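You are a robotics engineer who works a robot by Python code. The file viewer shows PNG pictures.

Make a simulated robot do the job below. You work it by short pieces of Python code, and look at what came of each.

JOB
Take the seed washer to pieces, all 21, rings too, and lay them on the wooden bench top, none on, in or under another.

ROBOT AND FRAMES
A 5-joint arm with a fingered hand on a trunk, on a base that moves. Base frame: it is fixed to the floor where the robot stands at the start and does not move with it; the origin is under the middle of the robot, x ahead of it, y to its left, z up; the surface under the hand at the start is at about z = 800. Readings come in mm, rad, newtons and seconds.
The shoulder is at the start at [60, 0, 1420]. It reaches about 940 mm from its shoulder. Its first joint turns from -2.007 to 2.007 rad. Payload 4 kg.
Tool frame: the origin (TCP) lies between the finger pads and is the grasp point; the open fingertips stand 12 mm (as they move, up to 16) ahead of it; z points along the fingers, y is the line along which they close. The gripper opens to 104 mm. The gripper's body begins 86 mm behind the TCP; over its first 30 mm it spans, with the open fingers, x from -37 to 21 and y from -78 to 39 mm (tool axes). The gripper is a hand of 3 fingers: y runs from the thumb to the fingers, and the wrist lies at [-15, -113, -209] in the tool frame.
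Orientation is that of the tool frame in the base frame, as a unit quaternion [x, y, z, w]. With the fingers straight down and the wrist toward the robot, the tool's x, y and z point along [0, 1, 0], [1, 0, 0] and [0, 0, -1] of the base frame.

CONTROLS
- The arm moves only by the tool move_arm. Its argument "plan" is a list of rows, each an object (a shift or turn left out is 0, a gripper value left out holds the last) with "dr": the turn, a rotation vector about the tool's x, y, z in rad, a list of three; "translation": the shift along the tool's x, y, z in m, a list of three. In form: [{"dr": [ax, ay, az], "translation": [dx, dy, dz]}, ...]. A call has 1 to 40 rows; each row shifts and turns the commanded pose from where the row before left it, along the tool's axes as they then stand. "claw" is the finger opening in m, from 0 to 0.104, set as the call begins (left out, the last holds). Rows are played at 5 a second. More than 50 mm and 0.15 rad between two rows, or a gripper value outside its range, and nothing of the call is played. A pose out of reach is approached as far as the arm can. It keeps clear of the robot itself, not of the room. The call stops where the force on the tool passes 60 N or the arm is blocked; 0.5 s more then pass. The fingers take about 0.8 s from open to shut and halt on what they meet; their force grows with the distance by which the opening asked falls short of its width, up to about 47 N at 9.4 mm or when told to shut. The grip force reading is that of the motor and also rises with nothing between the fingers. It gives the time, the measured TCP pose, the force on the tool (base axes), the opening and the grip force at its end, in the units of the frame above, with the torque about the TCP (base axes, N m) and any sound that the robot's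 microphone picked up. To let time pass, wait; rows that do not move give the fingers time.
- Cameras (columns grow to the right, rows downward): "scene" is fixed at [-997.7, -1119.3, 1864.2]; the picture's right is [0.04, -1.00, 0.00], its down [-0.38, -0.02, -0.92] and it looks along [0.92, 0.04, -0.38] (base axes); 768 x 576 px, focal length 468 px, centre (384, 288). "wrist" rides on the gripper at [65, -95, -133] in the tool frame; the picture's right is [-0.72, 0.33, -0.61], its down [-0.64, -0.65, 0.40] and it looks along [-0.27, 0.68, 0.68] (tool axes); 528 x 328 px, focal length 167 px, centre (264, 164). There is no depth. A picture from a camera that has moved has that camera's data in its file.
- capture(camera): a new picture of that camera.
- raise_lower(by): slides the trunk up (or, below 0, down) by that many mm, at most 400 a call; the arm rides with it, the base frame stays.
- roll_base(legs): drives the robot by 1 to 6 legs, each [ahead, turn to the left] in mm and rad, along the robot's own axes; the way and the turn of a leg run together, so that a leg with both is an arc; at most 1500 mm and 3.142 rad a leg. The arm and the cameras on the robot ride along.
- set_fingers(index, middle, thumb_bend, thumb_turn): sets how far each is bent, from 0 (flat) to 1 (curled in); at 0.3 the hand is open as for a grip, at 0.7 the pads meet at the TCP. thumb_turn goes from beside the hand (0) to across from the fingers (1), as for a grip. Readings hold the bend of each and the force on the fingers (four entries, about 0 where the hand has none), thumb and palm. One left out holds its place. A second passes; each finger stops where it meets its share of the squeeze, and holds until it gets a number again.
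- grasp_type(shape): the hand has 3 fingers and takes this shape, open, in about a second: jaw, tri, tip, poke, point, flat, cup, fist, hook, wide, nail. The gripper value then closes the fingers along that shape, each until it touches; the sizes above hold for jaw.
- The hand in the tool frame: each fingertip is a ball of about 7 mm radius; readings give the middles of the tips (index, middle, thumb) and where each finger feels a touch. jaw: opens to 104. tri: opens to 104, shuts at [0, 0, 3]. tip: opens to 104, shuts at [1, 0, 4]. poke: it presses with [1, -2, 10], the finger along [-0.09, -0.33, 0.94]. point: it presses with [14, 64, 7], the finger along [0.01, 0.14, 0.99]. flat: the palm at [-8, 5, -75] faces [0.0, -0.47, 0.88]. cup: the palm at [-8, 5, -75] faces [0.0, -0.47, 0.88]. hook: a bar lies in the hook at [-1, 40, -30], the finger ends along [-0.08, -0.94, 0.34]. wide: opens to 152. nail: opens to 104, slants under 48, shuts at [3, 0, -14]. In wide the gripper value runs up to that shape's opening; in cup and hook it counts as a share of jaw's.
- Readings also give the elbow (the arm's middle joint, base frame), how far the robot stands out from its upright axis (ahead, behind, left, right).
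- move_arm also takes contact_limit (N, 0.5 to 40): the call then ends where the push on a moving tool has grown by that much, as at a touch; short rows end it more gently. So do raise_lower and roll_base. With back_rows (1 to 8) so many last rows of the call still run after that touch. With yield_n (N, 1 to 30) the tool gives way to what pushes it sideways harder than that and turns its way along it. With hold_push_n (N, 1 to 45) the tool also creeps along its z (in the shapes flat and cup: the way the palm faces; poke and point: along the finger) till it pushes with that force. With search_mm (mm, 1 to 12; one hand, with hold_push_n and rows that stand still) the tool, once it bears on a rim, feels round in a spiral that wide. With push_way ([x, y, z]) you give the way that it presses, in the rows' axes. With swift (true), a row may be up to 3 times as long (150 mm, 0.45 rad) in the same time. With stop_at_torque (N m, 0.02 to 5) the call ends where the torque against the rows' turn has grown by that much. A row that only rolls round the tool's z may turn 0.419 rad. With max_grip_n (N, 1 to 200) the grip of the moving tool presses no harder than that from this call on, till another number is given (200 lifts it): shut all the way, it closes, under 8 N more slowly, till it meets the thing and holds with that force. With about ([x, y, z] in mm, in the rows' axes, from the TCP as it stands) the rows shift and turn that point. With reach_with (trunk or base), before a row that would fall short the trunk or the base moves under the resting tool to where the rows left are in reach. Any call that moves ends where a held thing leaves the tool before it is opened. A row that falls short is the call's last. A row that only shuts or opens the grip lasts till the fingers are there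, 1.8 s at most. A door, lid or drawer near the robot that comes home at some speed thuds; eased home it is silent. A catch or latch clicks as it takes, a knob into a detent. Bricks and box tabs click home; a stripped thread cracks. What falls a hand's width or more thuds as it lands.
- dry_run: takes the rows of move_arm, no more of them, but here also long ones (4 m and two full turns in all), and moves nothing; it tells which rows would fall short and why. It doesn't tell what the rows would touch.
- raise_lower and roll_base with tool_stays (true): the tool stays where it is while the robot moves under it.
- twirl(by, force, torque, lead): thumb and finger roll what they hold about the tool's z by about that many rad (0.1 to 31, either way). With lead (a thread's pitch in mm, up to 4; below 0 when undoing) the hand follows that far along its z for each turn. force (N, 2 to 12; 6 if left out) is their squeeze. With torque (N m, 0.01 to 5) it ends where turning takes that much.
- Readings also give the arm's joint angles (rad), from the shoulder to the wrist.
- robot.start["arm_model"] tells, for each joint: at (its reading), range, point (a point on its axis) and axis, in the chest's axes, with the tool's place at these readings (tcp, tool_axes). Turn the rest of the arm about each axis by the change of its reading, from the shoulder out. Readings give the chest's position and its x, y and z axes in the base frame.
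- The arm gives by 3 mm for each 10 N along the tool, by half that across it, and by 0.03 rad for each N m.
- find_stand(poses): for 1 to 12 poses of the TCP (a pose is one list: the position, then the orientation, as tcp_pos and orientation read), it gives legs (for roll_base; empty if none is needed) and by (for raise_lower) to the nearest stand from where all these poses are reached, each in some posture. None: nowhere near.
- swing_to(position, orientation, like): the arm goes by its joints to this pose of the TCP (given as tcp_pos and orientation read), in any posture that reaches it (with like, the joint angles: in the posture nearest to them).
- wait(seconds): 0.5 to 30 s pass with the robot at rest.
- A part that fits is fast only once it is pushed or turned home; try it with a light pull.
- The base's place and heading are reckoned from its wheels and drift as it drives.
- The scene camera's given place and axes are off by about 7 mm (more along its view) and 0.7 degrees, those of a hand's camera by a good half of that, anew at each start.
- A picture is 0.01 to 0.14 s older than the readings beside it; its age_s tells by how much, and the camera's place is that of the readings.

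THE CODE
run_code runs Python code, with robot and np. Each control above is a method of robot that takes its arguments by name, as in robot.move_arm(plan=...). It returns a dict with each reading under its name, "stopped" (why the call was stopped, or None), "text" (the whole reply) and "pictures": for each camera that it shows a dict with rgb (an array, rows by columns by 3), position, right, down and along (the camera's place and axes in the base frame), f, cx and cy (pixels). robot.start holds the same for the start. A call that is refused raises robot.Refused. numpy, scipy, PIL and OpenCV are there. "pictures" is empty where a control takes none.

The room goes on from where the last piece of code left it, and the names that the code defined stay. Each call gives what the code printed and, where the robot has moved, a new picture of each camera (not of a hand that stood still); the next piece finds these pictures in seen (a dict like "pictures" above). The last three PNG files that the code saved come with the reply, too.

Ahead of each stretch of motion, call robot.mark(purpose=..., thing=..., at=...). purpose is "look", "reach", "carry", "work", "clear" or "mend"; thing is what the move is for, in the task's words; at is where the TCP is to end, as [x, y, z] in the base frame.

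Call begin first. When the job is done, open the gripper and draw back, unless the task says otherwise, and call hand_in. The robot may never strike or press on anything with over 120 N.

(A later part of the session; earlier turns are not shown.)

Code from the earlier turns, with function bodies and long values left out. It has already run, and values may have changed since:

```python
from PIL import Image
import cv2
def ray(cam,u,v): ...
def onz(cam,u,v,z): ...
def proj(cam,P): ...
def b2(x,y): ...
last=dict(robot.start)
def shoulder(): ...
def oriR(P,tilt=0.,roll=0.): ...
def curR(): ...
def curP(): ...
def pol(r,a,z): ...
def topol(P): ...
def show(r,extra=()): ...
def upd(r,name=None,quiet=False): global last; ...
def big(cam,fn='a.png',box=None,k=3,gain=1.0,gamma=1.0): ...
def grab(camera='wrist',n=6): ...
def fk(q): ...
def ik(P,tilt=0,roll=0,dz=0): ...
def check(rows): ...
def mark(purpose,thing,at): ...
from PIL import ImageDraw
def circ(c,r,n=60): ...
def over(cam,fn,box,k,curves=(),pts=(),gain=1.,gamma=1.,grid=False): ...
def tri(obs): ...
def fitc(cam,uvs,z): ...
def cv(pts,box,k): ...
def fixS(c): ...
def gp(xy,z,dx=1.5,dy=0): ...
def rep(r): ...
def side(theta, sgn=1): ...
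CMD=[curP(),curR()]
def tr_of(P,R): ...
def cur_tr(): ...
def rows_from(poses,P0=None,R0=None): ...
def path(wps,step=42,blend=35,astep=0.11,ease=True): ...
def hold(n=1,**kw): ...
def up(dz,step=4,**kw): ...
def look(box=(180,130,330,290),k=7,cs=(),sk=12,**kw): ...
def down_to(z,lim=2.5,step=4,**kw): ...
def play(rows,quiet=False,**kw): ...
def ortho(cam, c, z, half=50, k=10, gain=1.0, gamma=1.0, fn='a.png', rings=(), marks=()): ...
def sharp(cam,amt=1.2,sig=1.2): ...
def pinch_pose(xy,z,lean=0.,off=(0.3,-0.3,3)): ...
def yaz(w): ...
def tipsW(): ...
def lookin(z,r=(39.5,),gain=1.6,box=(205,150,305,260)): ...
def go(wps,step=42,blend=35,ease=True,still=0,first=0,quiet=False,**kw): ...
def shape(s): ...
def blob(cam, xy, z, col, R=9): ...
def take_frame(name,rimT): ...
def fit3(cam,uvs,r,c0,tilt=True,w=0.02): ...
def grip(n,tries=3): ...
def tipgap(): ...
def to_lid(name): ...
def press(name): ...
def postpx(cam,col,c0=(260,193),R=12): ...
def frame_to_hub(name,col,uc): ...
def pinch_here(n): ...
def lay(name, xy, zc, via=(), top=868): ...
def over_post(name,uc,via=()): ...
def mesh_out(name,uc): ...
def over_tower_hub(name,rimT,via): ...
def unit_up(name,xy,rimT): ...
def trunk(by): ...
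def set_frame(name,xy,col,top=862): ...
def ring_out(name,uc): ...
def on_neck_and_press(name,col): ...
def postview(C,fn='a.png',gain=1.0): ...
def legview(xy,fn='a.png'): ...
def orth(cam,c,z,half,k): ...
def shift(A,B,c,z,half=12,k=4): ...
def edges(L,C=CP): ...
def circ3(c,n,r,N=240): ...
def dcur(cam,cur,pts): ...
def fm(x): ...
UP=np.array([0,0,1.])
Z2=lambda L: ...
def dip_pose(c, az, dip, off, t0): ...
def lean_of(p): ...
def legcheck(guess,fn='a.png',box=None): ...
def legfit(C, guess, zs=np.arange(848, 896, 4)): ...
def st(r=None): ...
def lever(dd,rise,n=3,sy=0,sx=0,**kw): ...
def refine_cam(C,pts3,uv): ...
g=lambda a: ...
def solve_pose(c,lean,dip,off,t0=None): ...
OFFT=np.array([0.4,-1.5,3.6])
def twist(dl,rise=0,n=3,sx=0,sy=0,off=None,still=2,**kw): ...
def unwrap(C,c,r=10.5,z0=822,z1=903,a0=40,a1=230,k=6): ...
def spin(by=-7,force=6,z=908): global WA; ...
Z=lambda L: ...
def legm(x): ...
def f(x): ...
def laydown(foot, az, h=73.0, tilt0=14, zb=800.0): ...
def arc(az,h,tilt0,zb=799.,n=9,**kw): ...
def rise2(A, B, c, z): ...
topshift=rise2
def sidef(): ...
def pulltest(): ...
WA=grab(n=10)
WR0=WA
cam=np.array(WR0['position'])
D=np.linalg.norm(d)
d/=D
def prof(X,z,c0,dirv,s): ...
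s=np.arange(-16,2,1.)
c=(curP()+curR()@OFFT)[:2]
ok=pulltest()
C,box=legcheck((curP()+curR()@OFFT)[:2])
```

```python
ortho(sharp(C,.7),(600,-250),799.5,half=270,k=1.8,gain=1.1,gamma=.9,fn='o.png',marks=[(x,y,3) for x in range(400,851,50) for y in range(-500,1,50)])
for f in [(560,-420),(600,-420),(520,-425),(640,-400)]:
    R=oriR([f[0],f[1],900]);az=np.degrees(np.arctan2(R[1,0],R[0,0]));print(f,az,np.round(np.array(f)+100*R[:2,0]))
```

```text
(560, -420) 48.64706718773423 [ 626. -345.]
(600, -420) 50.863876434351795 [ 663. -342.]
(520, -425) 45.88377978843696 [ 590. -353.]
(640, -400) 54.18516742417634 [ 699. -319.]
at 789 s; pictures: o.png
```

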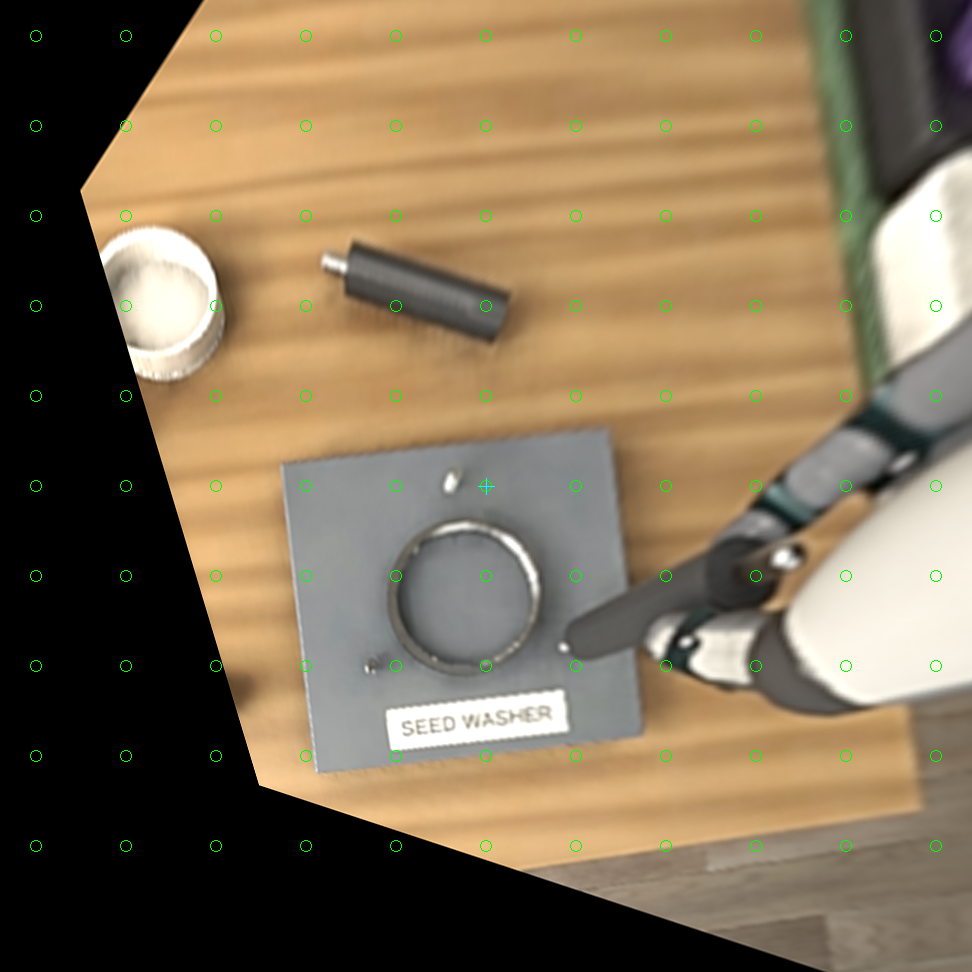

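```python
F=np.array([655,-380.])
p=solve_pose(np.r_[F,880],0.01,0,OFFT,[0,0.])
mark('carry','right leg',p[:3])
go([[560,-335,922,0,0],[p[0],p[1],918,0,0],[p[0],p[1],882,0,0]],step=26,blend=30)
ff=last['finger forces']
if min(ff[0],ff[4])>3: down_to(868,lim=1.5,step=3)
st()
C,box=legcheck((curP()+curR()@OFFT)[:2])
```

```text
t 791.8 tcp [655.8, -380.9, 883.0] err [-0.2  0.3  1. ] [-2. -1.  2.] F [-0.4, 0.1, -0.7] T [0.0, -0.04, 0.02] w 19.1 ff [6.1, 0.1, 0.0, 0.1, 6.3, 0.0]
  !! touch: [[0.9, 10.2, 4.5], -, [1.0, -11.9, 2.9]]
t 793.2 tcp [656.3, -381.7, 874.6] err [ 0.4 -0.7  0. ] [-2.  1.  2.] F [0.4, 0.1, -0.1] T [-0.04, -0.05, -0.01] w 18.0 ff [5.8, 0.1, 0.0, 0.0, 6.1, 0.0]
  !! touch: [[1.5, 9.8, 3.8], -, [1.7, -10.4, 3.3]]
  !! stopped in row 5: the force on the tool changed by as much as was asked; the commanded pose now lies on the row's line, as far along as the tool got
  t 793.2 tcp [656.3, -381.7, 874.6] F [0.4, 0.1, -0.1] T [-0.04, -0.05, -0.01] bend [0.63, 1.0, 0.62, 1.0] ff [5.8, 0.1, 0.0, 0.0, 6.1, 0.0] 
   tips [[0.0, 15.2, 4.2], [-8.8, -2.4, -58.7], [0.8, -15.8, 2.5]] touch [[1.5, 9.8, 3.8], None, [1.7, -10.4, 3.3]] None
tips centre [ 656.3 -381.2  871.2] box (211, 142, 301, 252)
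at 793 s; pictures: scene, wrist, a.png
```

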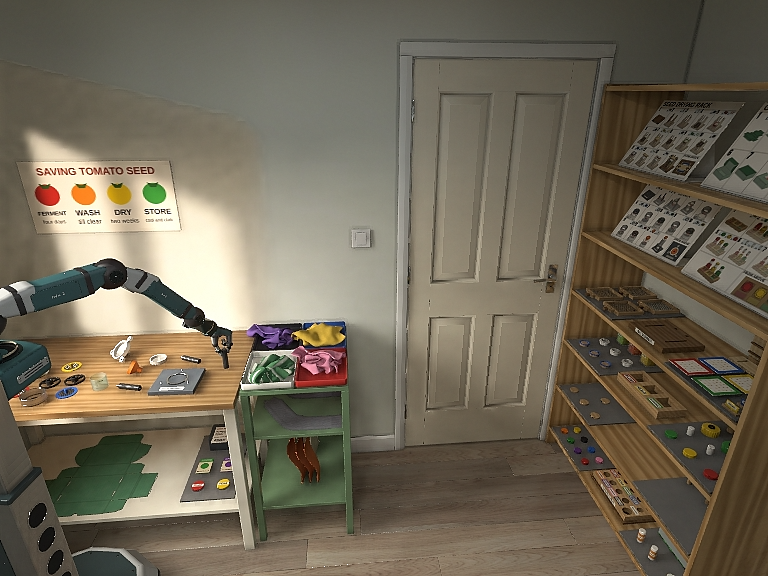

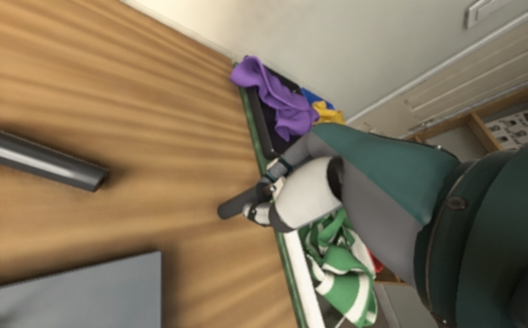

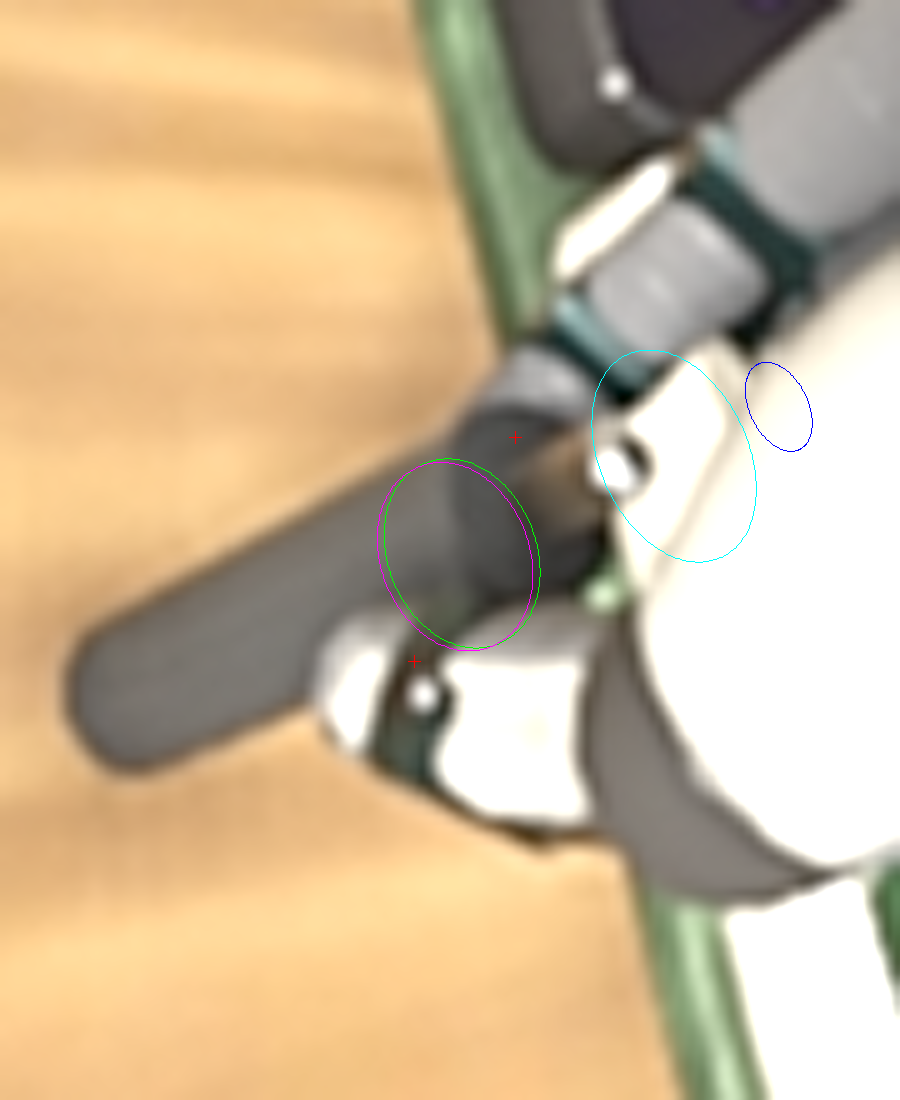

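```python
R=CMD[1];az=np.degrees(np.arctan2(R[1,0],R[0,0]))+3;print(az)
u=np.array([np.cos(np.radians(az)),np.sin(np.radians(az))])
mark('carry','right leg',np.r_[CMD[0][:2]+82*u,813])
arc(az,72,0,contact_limit=4);st()
C=grab(n=8);ortho(sharp(C,.7),curP()[:2],809,half=110,k=4,gain=1.2,gamma=.9,fn='o.png')
```

```text
59.21820777198869
foot [ 660. -371.  799.] end [ 698.4 -309.9  813.3]
t 795.2 tcp [670.0, -358.2, 875.4] err [0.6 0.2 1.8] [ -4.  -5. -75.] F [-0.6, -0.6, 1.7] T [0.0, -0.04, 0.0] w 18.0 ff [6.1, 0.0, 0.0, 0.0, 6.0, 0.0]
  !! touch: [[0.8, 9.8, 3.4], -, [2.3, -11.2, 3.1]]
  !! stopped in row 3: the force on the tool changed by as much as was asked; the commanded pose now lies on the row's line, as far along as the tool got
  t 795.2 tcp [670.0, -358.2, 875.4] F [-0.6, -0.6, 1.7] T [0.0, -0.04, 0.0] bend [0.63, 1.0, 0.62, 1.0] ff [6.1, 0.0, 0.0, 0.0, 6.0, 0.0] 
   tips [[0.0, 15.2, 4.2], [-8.8, -2.4, -58.7], [0.0, -16.2, 3.0]] touch [[0.8, 9.8, 3.4], None, [2.3, -11.2, 3.1]] None
at 795 s; pictures: scene, wrist, o.png
```

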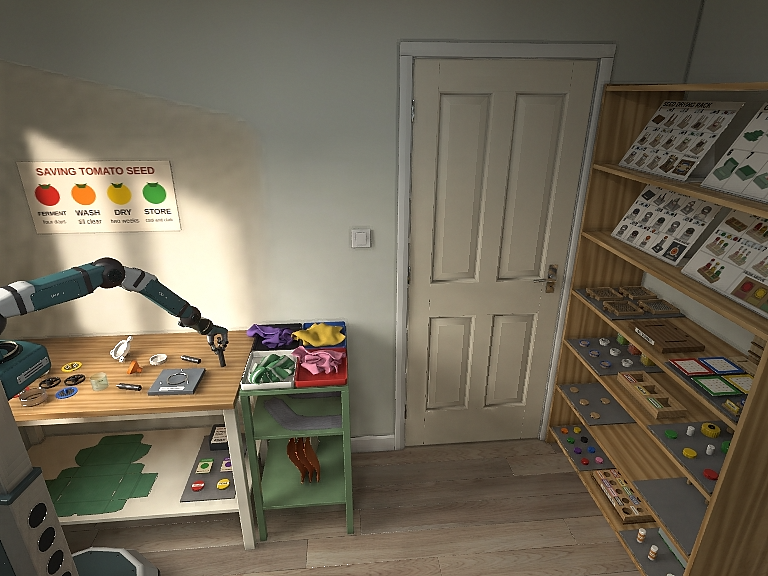

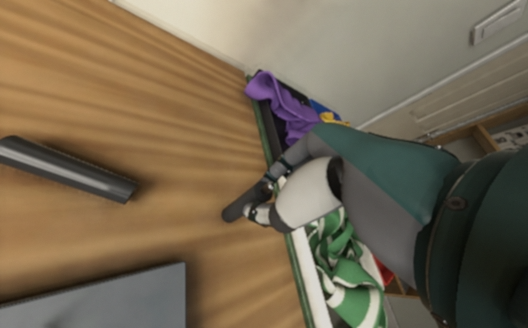

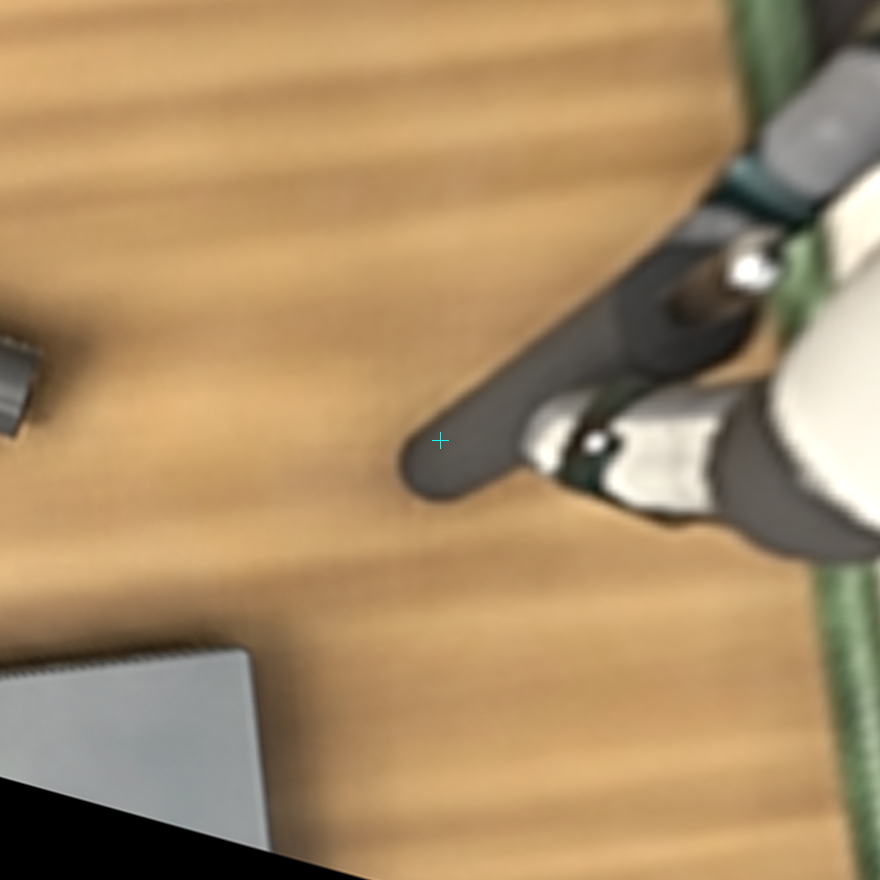

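```python
c=(tipsW()[0]+tipsW()[2])/2;print(c,curP()+curR()@OFFT)
R=curR();ux=R[:,0];print(np.degrees(np.arctan2(ux[1],ux[0])))
ims=[]
for t in (3,6,9):
    a=np.cos(np.radians(t))*UP+np.sin(np.radians(t))*ux
    over(sharp(C,.7),'a.png',(210,165,290,235),7,curves=[circ3(c+a*h,a,r) for h,r in ((-72,10.5),(13,10.5),(27,3.5))],pts=tipsW(),gain=1.5,gamma=.8)
    ims.append(np.array(Image.open('a.png')))
Image.fromarray(np.hstack(ims)).save('a.png')
print(robot.capture(camera='wrist').get('contact_force'))
```

```text
[ 669.59 -357.95  871.8 ] [ 668.95 -357.09  871.79]
58.56544523820869
None
at 795 s; pictures: a.png
```

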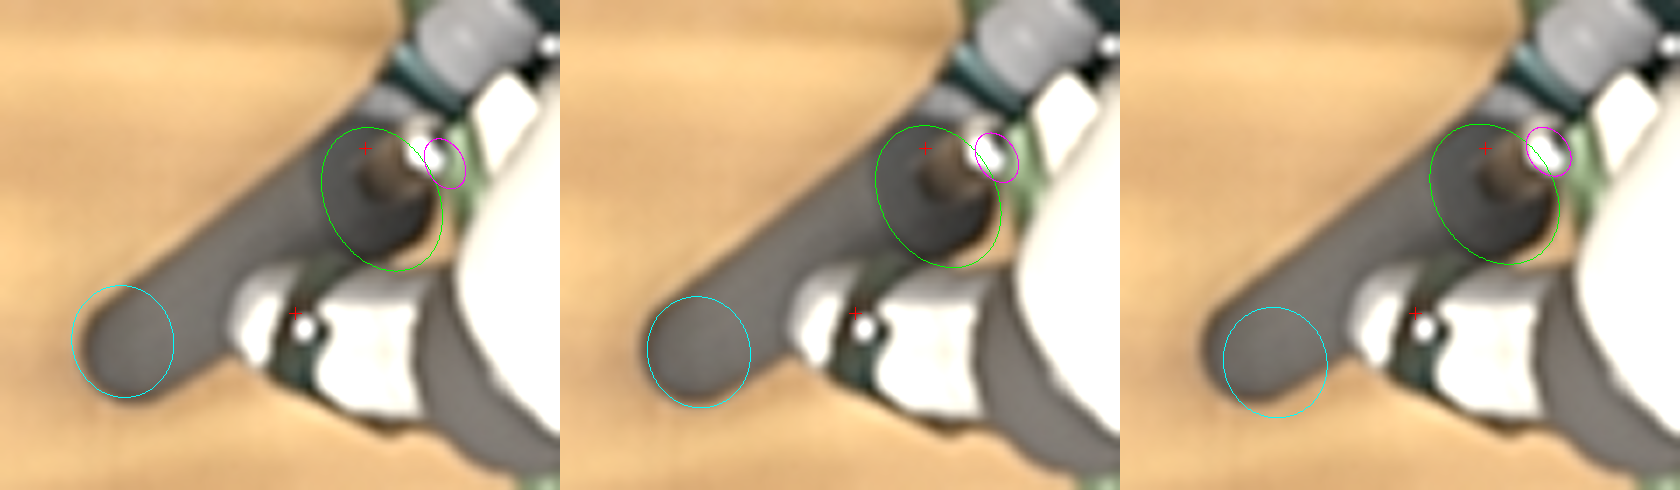

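```python
az=59.5;u=np.array([np.cos(np.radians(az)),np.sin(np.radians(az)),0])
c0=CMD[0]+CMD[1]@OFFT;th0=np.radians(6)-np.arctan2(10.7,72);Rr=(c0[2]-799)/np.cos(th0);foot=c0-Rr*(np.sin(th0)*u+np.cos(th0)*UP)
print(c0,Rr,foot)
cs=[foot+Rr*(np.sin(th)*u+np.cos(th)*UP) for th in np.radians([6,15,24,33,41])]
ps=[]
for c_ in cs:
    p=solve_pose(c_,0.01,0,OFFT,[0,0.]);ps.append((p[:3],oriR(p[:3],*p[3:])))
mark('carry','right leg',np.r_[(foot+53*u)[:2],813])
rows=rows_from(ps);check(rows);play(rows,contact_limit=6,max_grip_n=5);st()
C=grab(n=8);ortho(sharp(C,.7),curP()[:2],805,half=110,k=4,gain=1.2,gamma=.9,fn='o.png',marks=[(foot[0],foot[1],2)])
```

```text
[ 668.32 -357.32  870.03] 71.09090521133932 [ 669.87 -354.7   799.  ]
t 797.9 tcp [694.6, -314.0, 855.4] err [-0.1  1.6 -0.9] [ 1. -2.  1.] F [-0.5, -0.5, -1.0] T [0.01, 0.0, 0.01] w 17.8 ff [3.3, 0.0, 0.0, 0.0, 3.2, 0.0]
  !! touch: [[1.5, 10.1, 4.8], -, [0.4, -10.4, 4.2]]
  t 797.9 tcp [694.6, -314.0, 855.4] F [-0.5, -0.5, -1.0] T [0.01, 0.0, 0.01] bend [0.64, 0.99, 0.63, 1.0] ff [3.3, 0.0, 0.0, 0.0, 3.2, 0.0] 
   tips [[0.0, 15.2, 4.2], [-7.4, -2.4, -55.9], [0.0, -16.2, 3.0]] touch [[1.5, 10.1, 4.8], None, [0.4, -10.4, 4.2]] None
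at 798 s; pictures: scene, wrist, o.png
```

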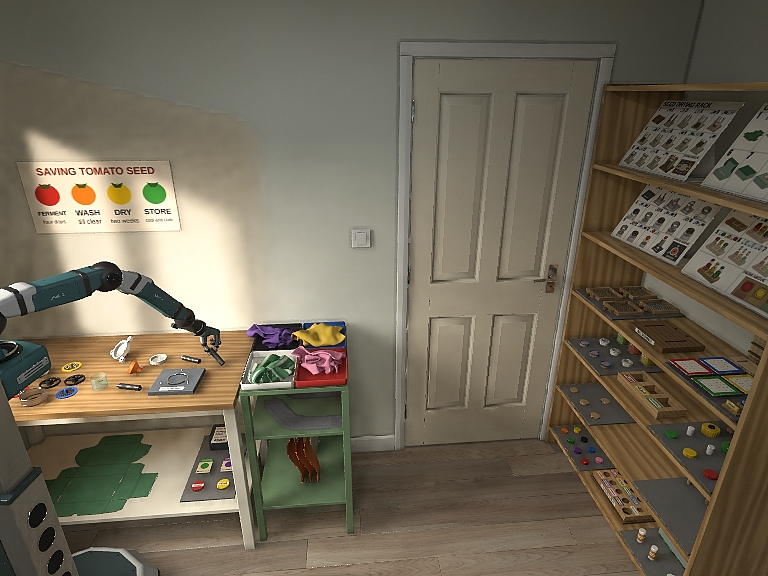

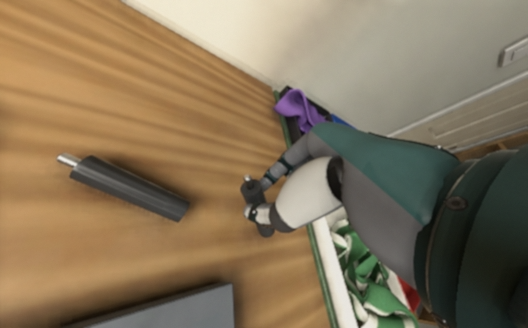

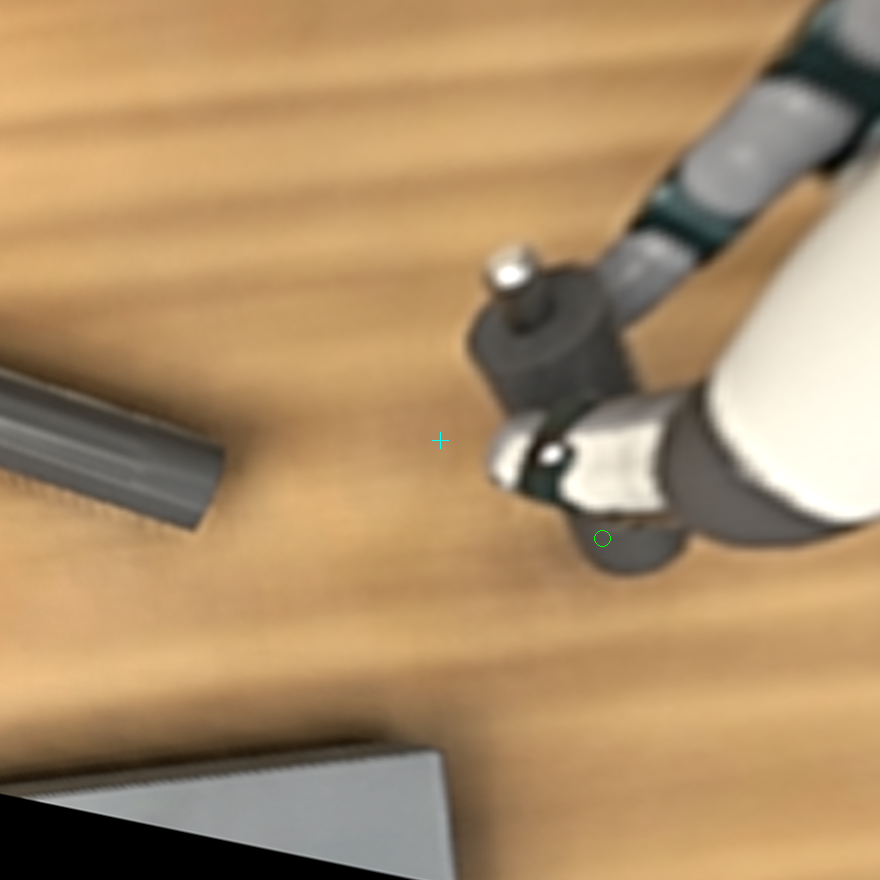

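```python
c1=cs[-1]
cs2=[c1+u*d+UP*(z-c1[2]) for d,z in ((3,844),(5,835),(6,826),(6,817),(6,809.7))]
ps=[]
for c_ in cs2:
    p=solve_pose(c_,0.01,0,OFFT,[0,0.]);ps.append((p[:3],oriR(p[:3],*p[3:])))
mark('carry','right leg',ps[-1][0])
rows=rows_from(ps);check(rows);play(rows,contact_limit=4);st()
C=grab(n=8);ortho(sharp(C,.7),curP()[:2],809,half=110,k=4,gain=1.2,gamma=.9,fn='o.png')
```

```text
t 800.3 tcp [698.1, -309.9, 819.3] err [0.4 0.5 0. ] [-1.  2.  2.] F [0.6, 0.6, 0.8] T [-0.02, -0.01, -0.02] w 17.1 ff [3.1, 0.0, 0.1, 0.0, 3.2, 0.2]
  !! touch: [[0.8, 9.1, 4.6], -, [-0.5, -12.0, 4.2]]
  !! stopped in row 5: the force on the tool changed by as much as was asked; the commanded pose now lies on the row's line, as far along as the tool got
  t 800.3 tcp [698.1, -309.9, 819.3] F [0.6, 0.6, 0.8] T [-0.02, -0.01, -0.02] bend [0.64, 0.98, 0.63, 1.0] ff [3.1, 0.0, 0.1, 0.0, 3.2, 0.2] 
   tips [[0.9, 14.1, 4.6], [-8.3, -4.0, -55.4], [0.0, -16.2, 3.0]] touch [[0.8, 9.1, 4.6], None, [-0.5, -12.0, 4.2]] None
at 800 s; pictures: scene, wrist, o.png
```

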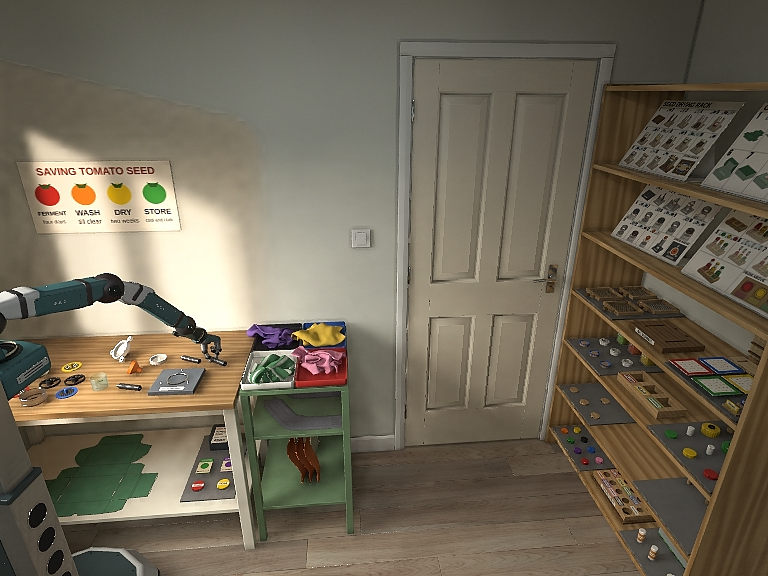

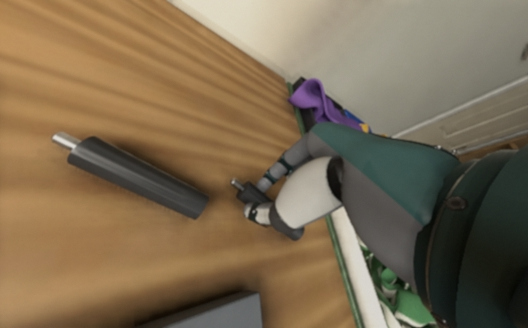

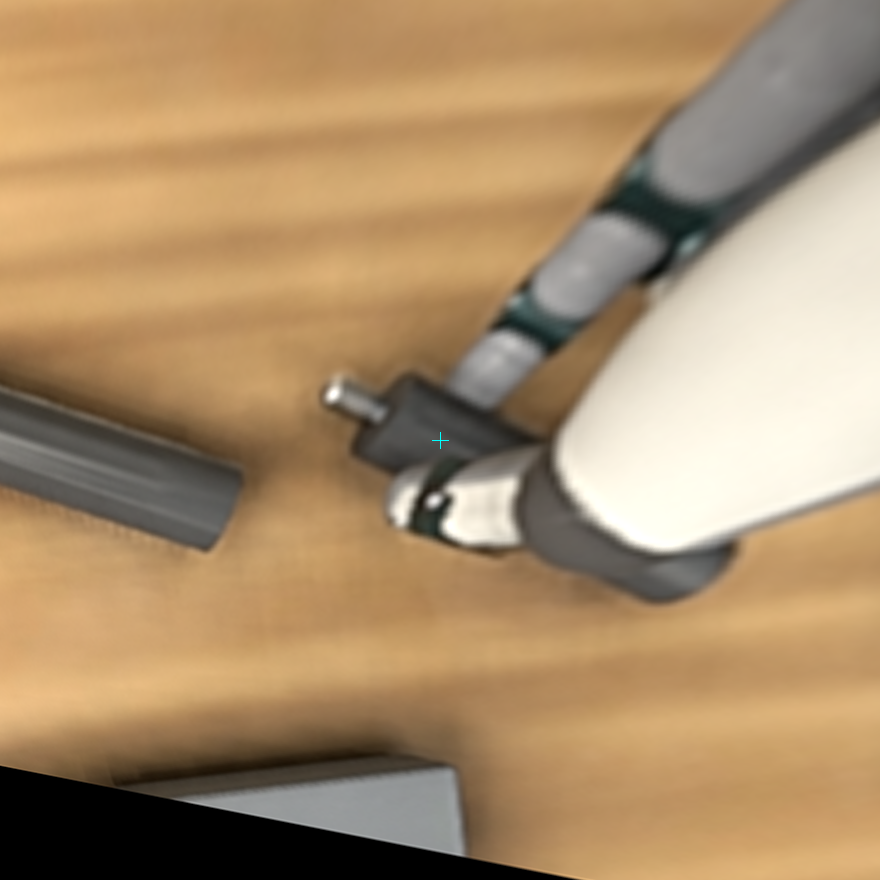

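```python
mark('carry','right leg',np.r_[CMD[0][:2],814])
down_to(813.5,lim=2,step=2,still=0);st()
C=grab(n=8);ortho(sharp(C,.7),curP()[:2],809,half=110,k=4,gain=1.2,gamma=.9,fn='o.png')
```

```text
t 801.3 tcp [698.1, -310.1, 819.2] err [0.4 0.3 0. ] [-1.  2.  2.] F [-0.3, 0.3, 1.3] T [0.01, -0.02, 0.03] w 17.1 ff [3.3, 0.0, 0.1, 0.0, 3.6, 0.0]
  !! touch: [[-0.2, 8.4, 4.8], -, [0.3, -11.0, 3.6]]
  !! stopped in row 3: the force on the tool changed by as much as was asked; the commanded pose now lies on the row's line, as far along as the tool got
  t 801.3 tcp [698.1, -310.1, 819.2] F [-0.3, 0.3, 1.3] T [0.01, -0.02, 0.03] bend [0.64, 0.97, 0.62, 1.0] ff [3.3, 0.0, 0.1, 0.0, 3.6, 0.0] 
   tips [[0.1, 13.8, 3.1], [-9.3, -4.0, -53.9], [0.0, -16.2, 3.0]] touch [[-0.2, 8.4, 4.8], None, [0.3, -11.0, 3.6]] None
at 801 s; pictures: scene, wrist, o.png
```

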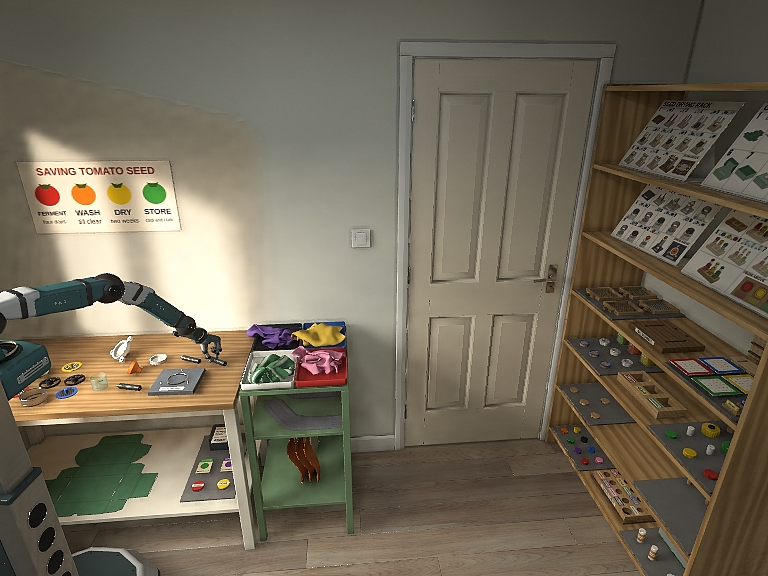

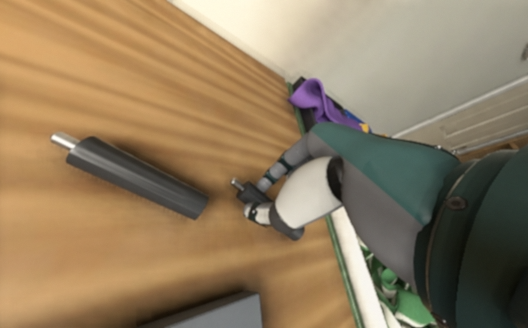

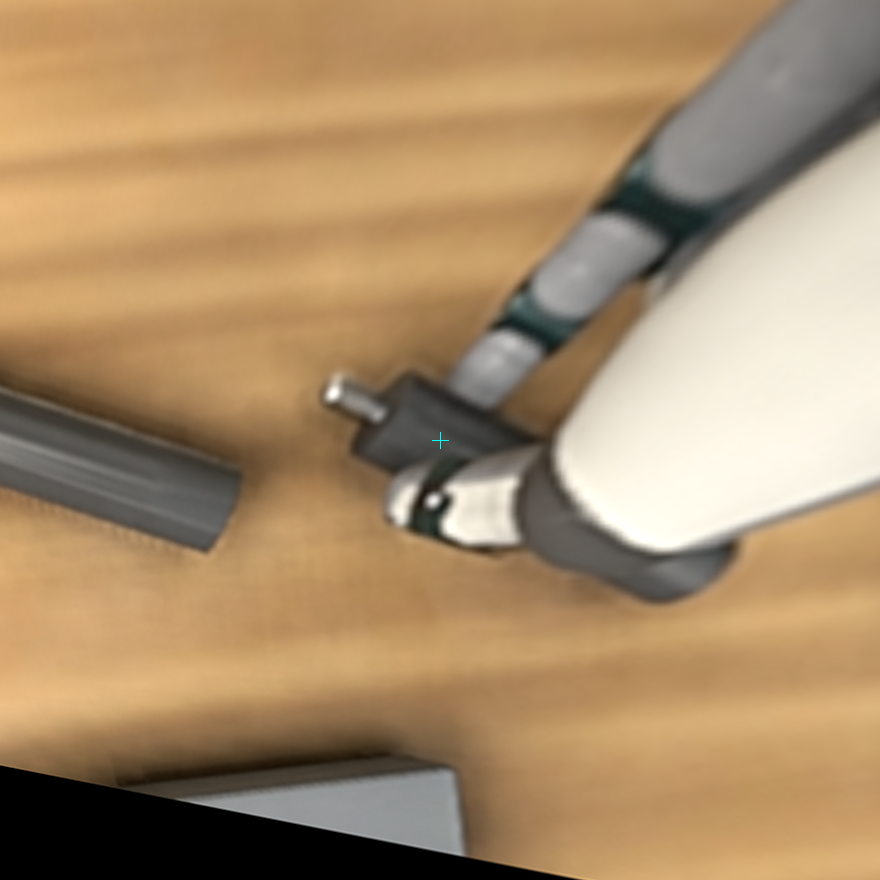

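```python
P=CMD[0].copy()
mark('clear','right leg',[P[0],P[1],P[2]+40])
go([[P[0],P[1],P[2]+40,0,0]],step=14,first=3,claw=0.027,ease=False);st()
C=grab(n=8);ortho(sharp(C,.7),P[:2],809,half=140,k=3,gain=1.2,gamma=.9,fn='o.png')
```

```text
t 803.6 tcp [696.7, -310.6, 857.6] err [-1.  -0.2 -1.6] [-3.  1.  2.] F [0.6, -0.2, -0.4] T [0.0, 0.0, 0.04] w 27.7 ff [0.0, 0.0, 0.0, 0.0, 0.0, 0.1]
  t 803.6 tcp [696.7, -310.6, 857.6] F [0.6, -0.2, -0.4] T [0.0, 0.0, 0.04] bend [0.59, 0.93, 0.59, 1.0] ff [0.0, 0.0, 0.0, 0.0, 0.0, 0.1] 
   tips [[0.4, 19.9, 3.9], [-9.1, -4.3, -47.9], [0.1, -20.9, 3.0]] touch None None
at 804 s; pictures: scene, wrist, o.png
```

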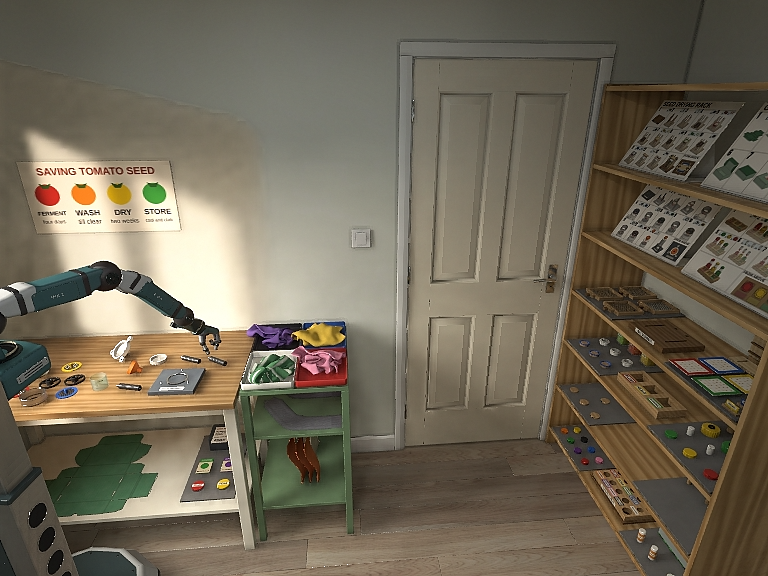

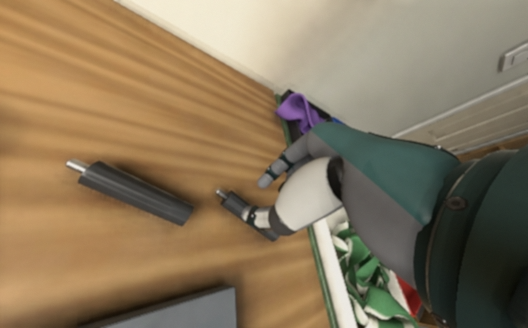

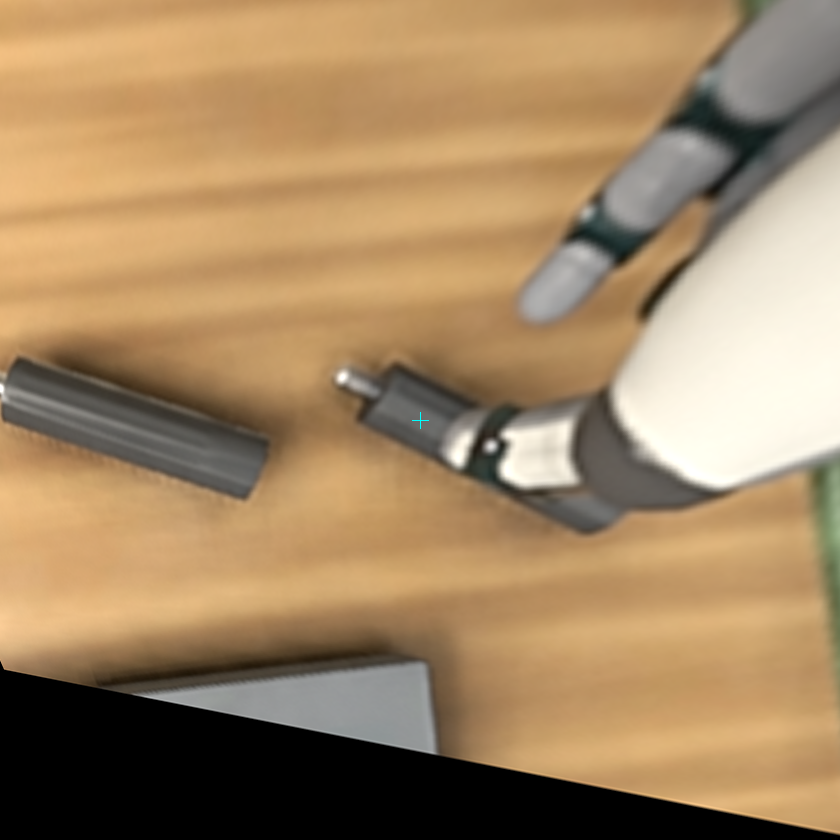

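```python
PCS=dict(lid=(406,517),fr=(497,446),fy=(564,371),fg=(469,602),fb=(393,251),rr=(363,422),ry=(504,271),rg=(632,447),rb=(550,178),mr=(440,354),my=(625,267),mg=(553,527),mb=(447,163),carrier=(725,90),funnel=(600,-20),jar=(492,55),dish=(690,-78),leg1=(483,-57),leg2=(695,-210),leg3=(687,-330),plate=(531,-232))
R0=curR();P0=curP()
rel=dict(p=R0.T@(np.array(C['position'])-P0),r=R0.T@np.array(C['right']),d=R0.T@np.array(C['down']),a=R0.T@np.array(C['along']))
def camat(P,t=0,r=0):
    R=oriR(P,t,r);c=dict(C);c['position']=np.array(P)+R@rel['p'];c['right']=R@rel['r'];c['down']=R@rel['d'];c['along']=R@rel['a'];return c
mask=Image.new('L',(528,328),0);ImageDraw.Draw(mask).polygon([(242,215),(258,182),(315,122),(460,150),(528,145),(528,328),(420,328),(410,255),(345,205),(285,238)],fill=255);mask=np.array(mask)
best=[]
for x in (400,450,500,550):
  for y in (100,150,200,250,300,350):
    for z in (1000,1050,1100):
      for r in (-0.3,0,0.3):
        c=camat([x,y,z],0,r);n=[]
        for k,q in PCS.items():
            u,v=proj(c,np.r_[q,805.])
            if not(12<u<516 and 12<v<316) or mask[int(v),int(u)]: n.append(k)
        best.append((len(n),abs(r),z,x,y,r,n))
best.sort();print(*best[:14],sep='\n');print(last['joint angles'],shoulder())
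```

```text
(1, 0.3, 1100, 400, 100, -0.3, ['dish'])
(2, 0, 1000, 450, 150, 0, ['carrier', 'plate'])
(2, 0, 1050, 400, 100, 0, ['funnel', 'dish'])
(2, 0, 1050, 450, 150, 0, ['carrier', 'plate'])
(2, 0, 1100, 400, 100, 0, ['funnel', 'dish'])
(2, 0, 1100, 400, 150, 0, ['carrier', 'dish'])
(2, 0.3, 1050, 400, 200, 0.3, ['rb', 'carrier'])
(2, 0.3, 1050, 450, 200, 0.3, ['carrier', 'plate'])
(2, 0.3, 1100, 400, 200, 0.3, ['rb', 'carrier'])
(2, 0.3, 1100, 450, 100, -0.3, ['fg', 'plate'])
(2, 0.3, 1100, 450, 200, 0.3, ['carrier', 'plate'])
(3, 0, 1000, 400, 100, 0, ['fg', 'funnel', 'dish'])
(3, 0, 1000, 400, 150, 0, ['carrier', 'funnel', 'plate'])
(3, 0, 1050, 400, 150, 0, ['carrier', 'funnel', 'plate'])
[0.475, 1.424, 0.0, 1.031, 0.0, 0.038, -0.002] [  60.4   -0.4 1305.4]
at 804 s; pictures: none, as the robot has not moved
```

```python
best=[]
for x in (430,460,490,520):
  for y in (100,150,200,250):
    for z in (950,1000,1050):
      for t in (-0.3,-0.15,0,):
        c=camat([x,y,z],t,0);n=[]
        for k,q in PCS.items():
            u,v=proj(c,np.r_[q,805.])
            if not(20<u<508 and 20<v<308) or mask[int(v),int(u)]: n.append(k)
        w=np.array([x,y,z])+oriR([x,y,z],t,0)@np.array([-15,-113,-209.])
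        best.append((len([k for k in n if k not in('plate','leg2','leg3','dish')]),len(n),abs(t),-z,x,y,t,round(np.linalg.norm(w-shoulder())),n))
best.sort();k=0
for b in best[:60]:
    try:
        check(path([[640,-230,960,0,0],[b[4],b[5],-b[3],b[6],0]],42,60));print(b);k+=1
        if k>8: break
    except Exception as e: pass
```

```text
(1, 2, 0, -1050, 430, 150, 0, 289, ['carrier', 'plate'])
(1, 2, 0, -1050, 460, 150, 0, 317, ['carrier', 'plate'])
(1, 3, 0.15, -1050, 430, 200, -0.15, 341, ['carrier', 'leg3', 'plate'])
(1, 3, 0.15, -1050, 490, 150, -0.15, 376, ['carrier', 'dish', 'plate'])
(1, 3, 0.3, -1050, 430, 200, -0.3, 375, ['carrier', 'leg3', 'plate'])
(1, 3, 0.3, -1050, 460, 200, -0.3, 401, ['carrier', 'leg3', 'plate'])
(1, 3, 0.3, -1050, 490, 200, -0.3, 428, ['carrier', 'leg3', 'plate'])
(1, 3, 0.3, -1050, 520, 200, -0.3, 456, ['carrier', 'leg3', 'plate'])
(2, 3, 0, -1000, 430, 150, 0, 302, ['carrier', 'funnel', 'plate'])
at 804 s; pictures: none, as the robot has not moved
```

```python
E=[455,160,1050]
mark('clear','seed washer pieces',E)
go([[660,-255,960,0,0],E+[0,0]],blend=60,claw=0.09);st()
C=grab(n=12)
over(sharp(C,.7),'a.png',(0,0,340,328),3,gain=1.15,gamma=.9)
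ortho(sharp(C,.7),(560,330),801,half=340,k=1.7,gain=1.15,gamma=.9,fn='o.png')
S=grab('scene',n=8);over(sharp(S,.6),'s.png',(0,315,260,425),6,gain=1.05)
```

```text
t 807.3 tcp [455.6, 158.6, 1047.0] err [ 0.6 -1.4 -3. ] [ 0. -3. -1.] F [0.5, -0.2, 0.9] T [0.01, 0.02, -0.01] w 88.9 ff [0.0, 0.1, 0.0, 0.1, 0.1, 0.0]
  t 807.3 tcp [455.6, 158.6, 1047.0] F [0.5, -0.2, 0.9] T [0.01, 0.02, -0.01] bend [0.35, 0.93, 0.36, 0.98] ff [0.0, 0.1, 0.0, 0.1, 0.1, 0.0] 
   tips [[-0.7, 52.1, 4.5], [-9.1, -4.3, -47.9], [0.1, -53.1, 2.5]] touch None None
at 807 s; pictures: scene, wrist, a.png, o.png, s.png
```

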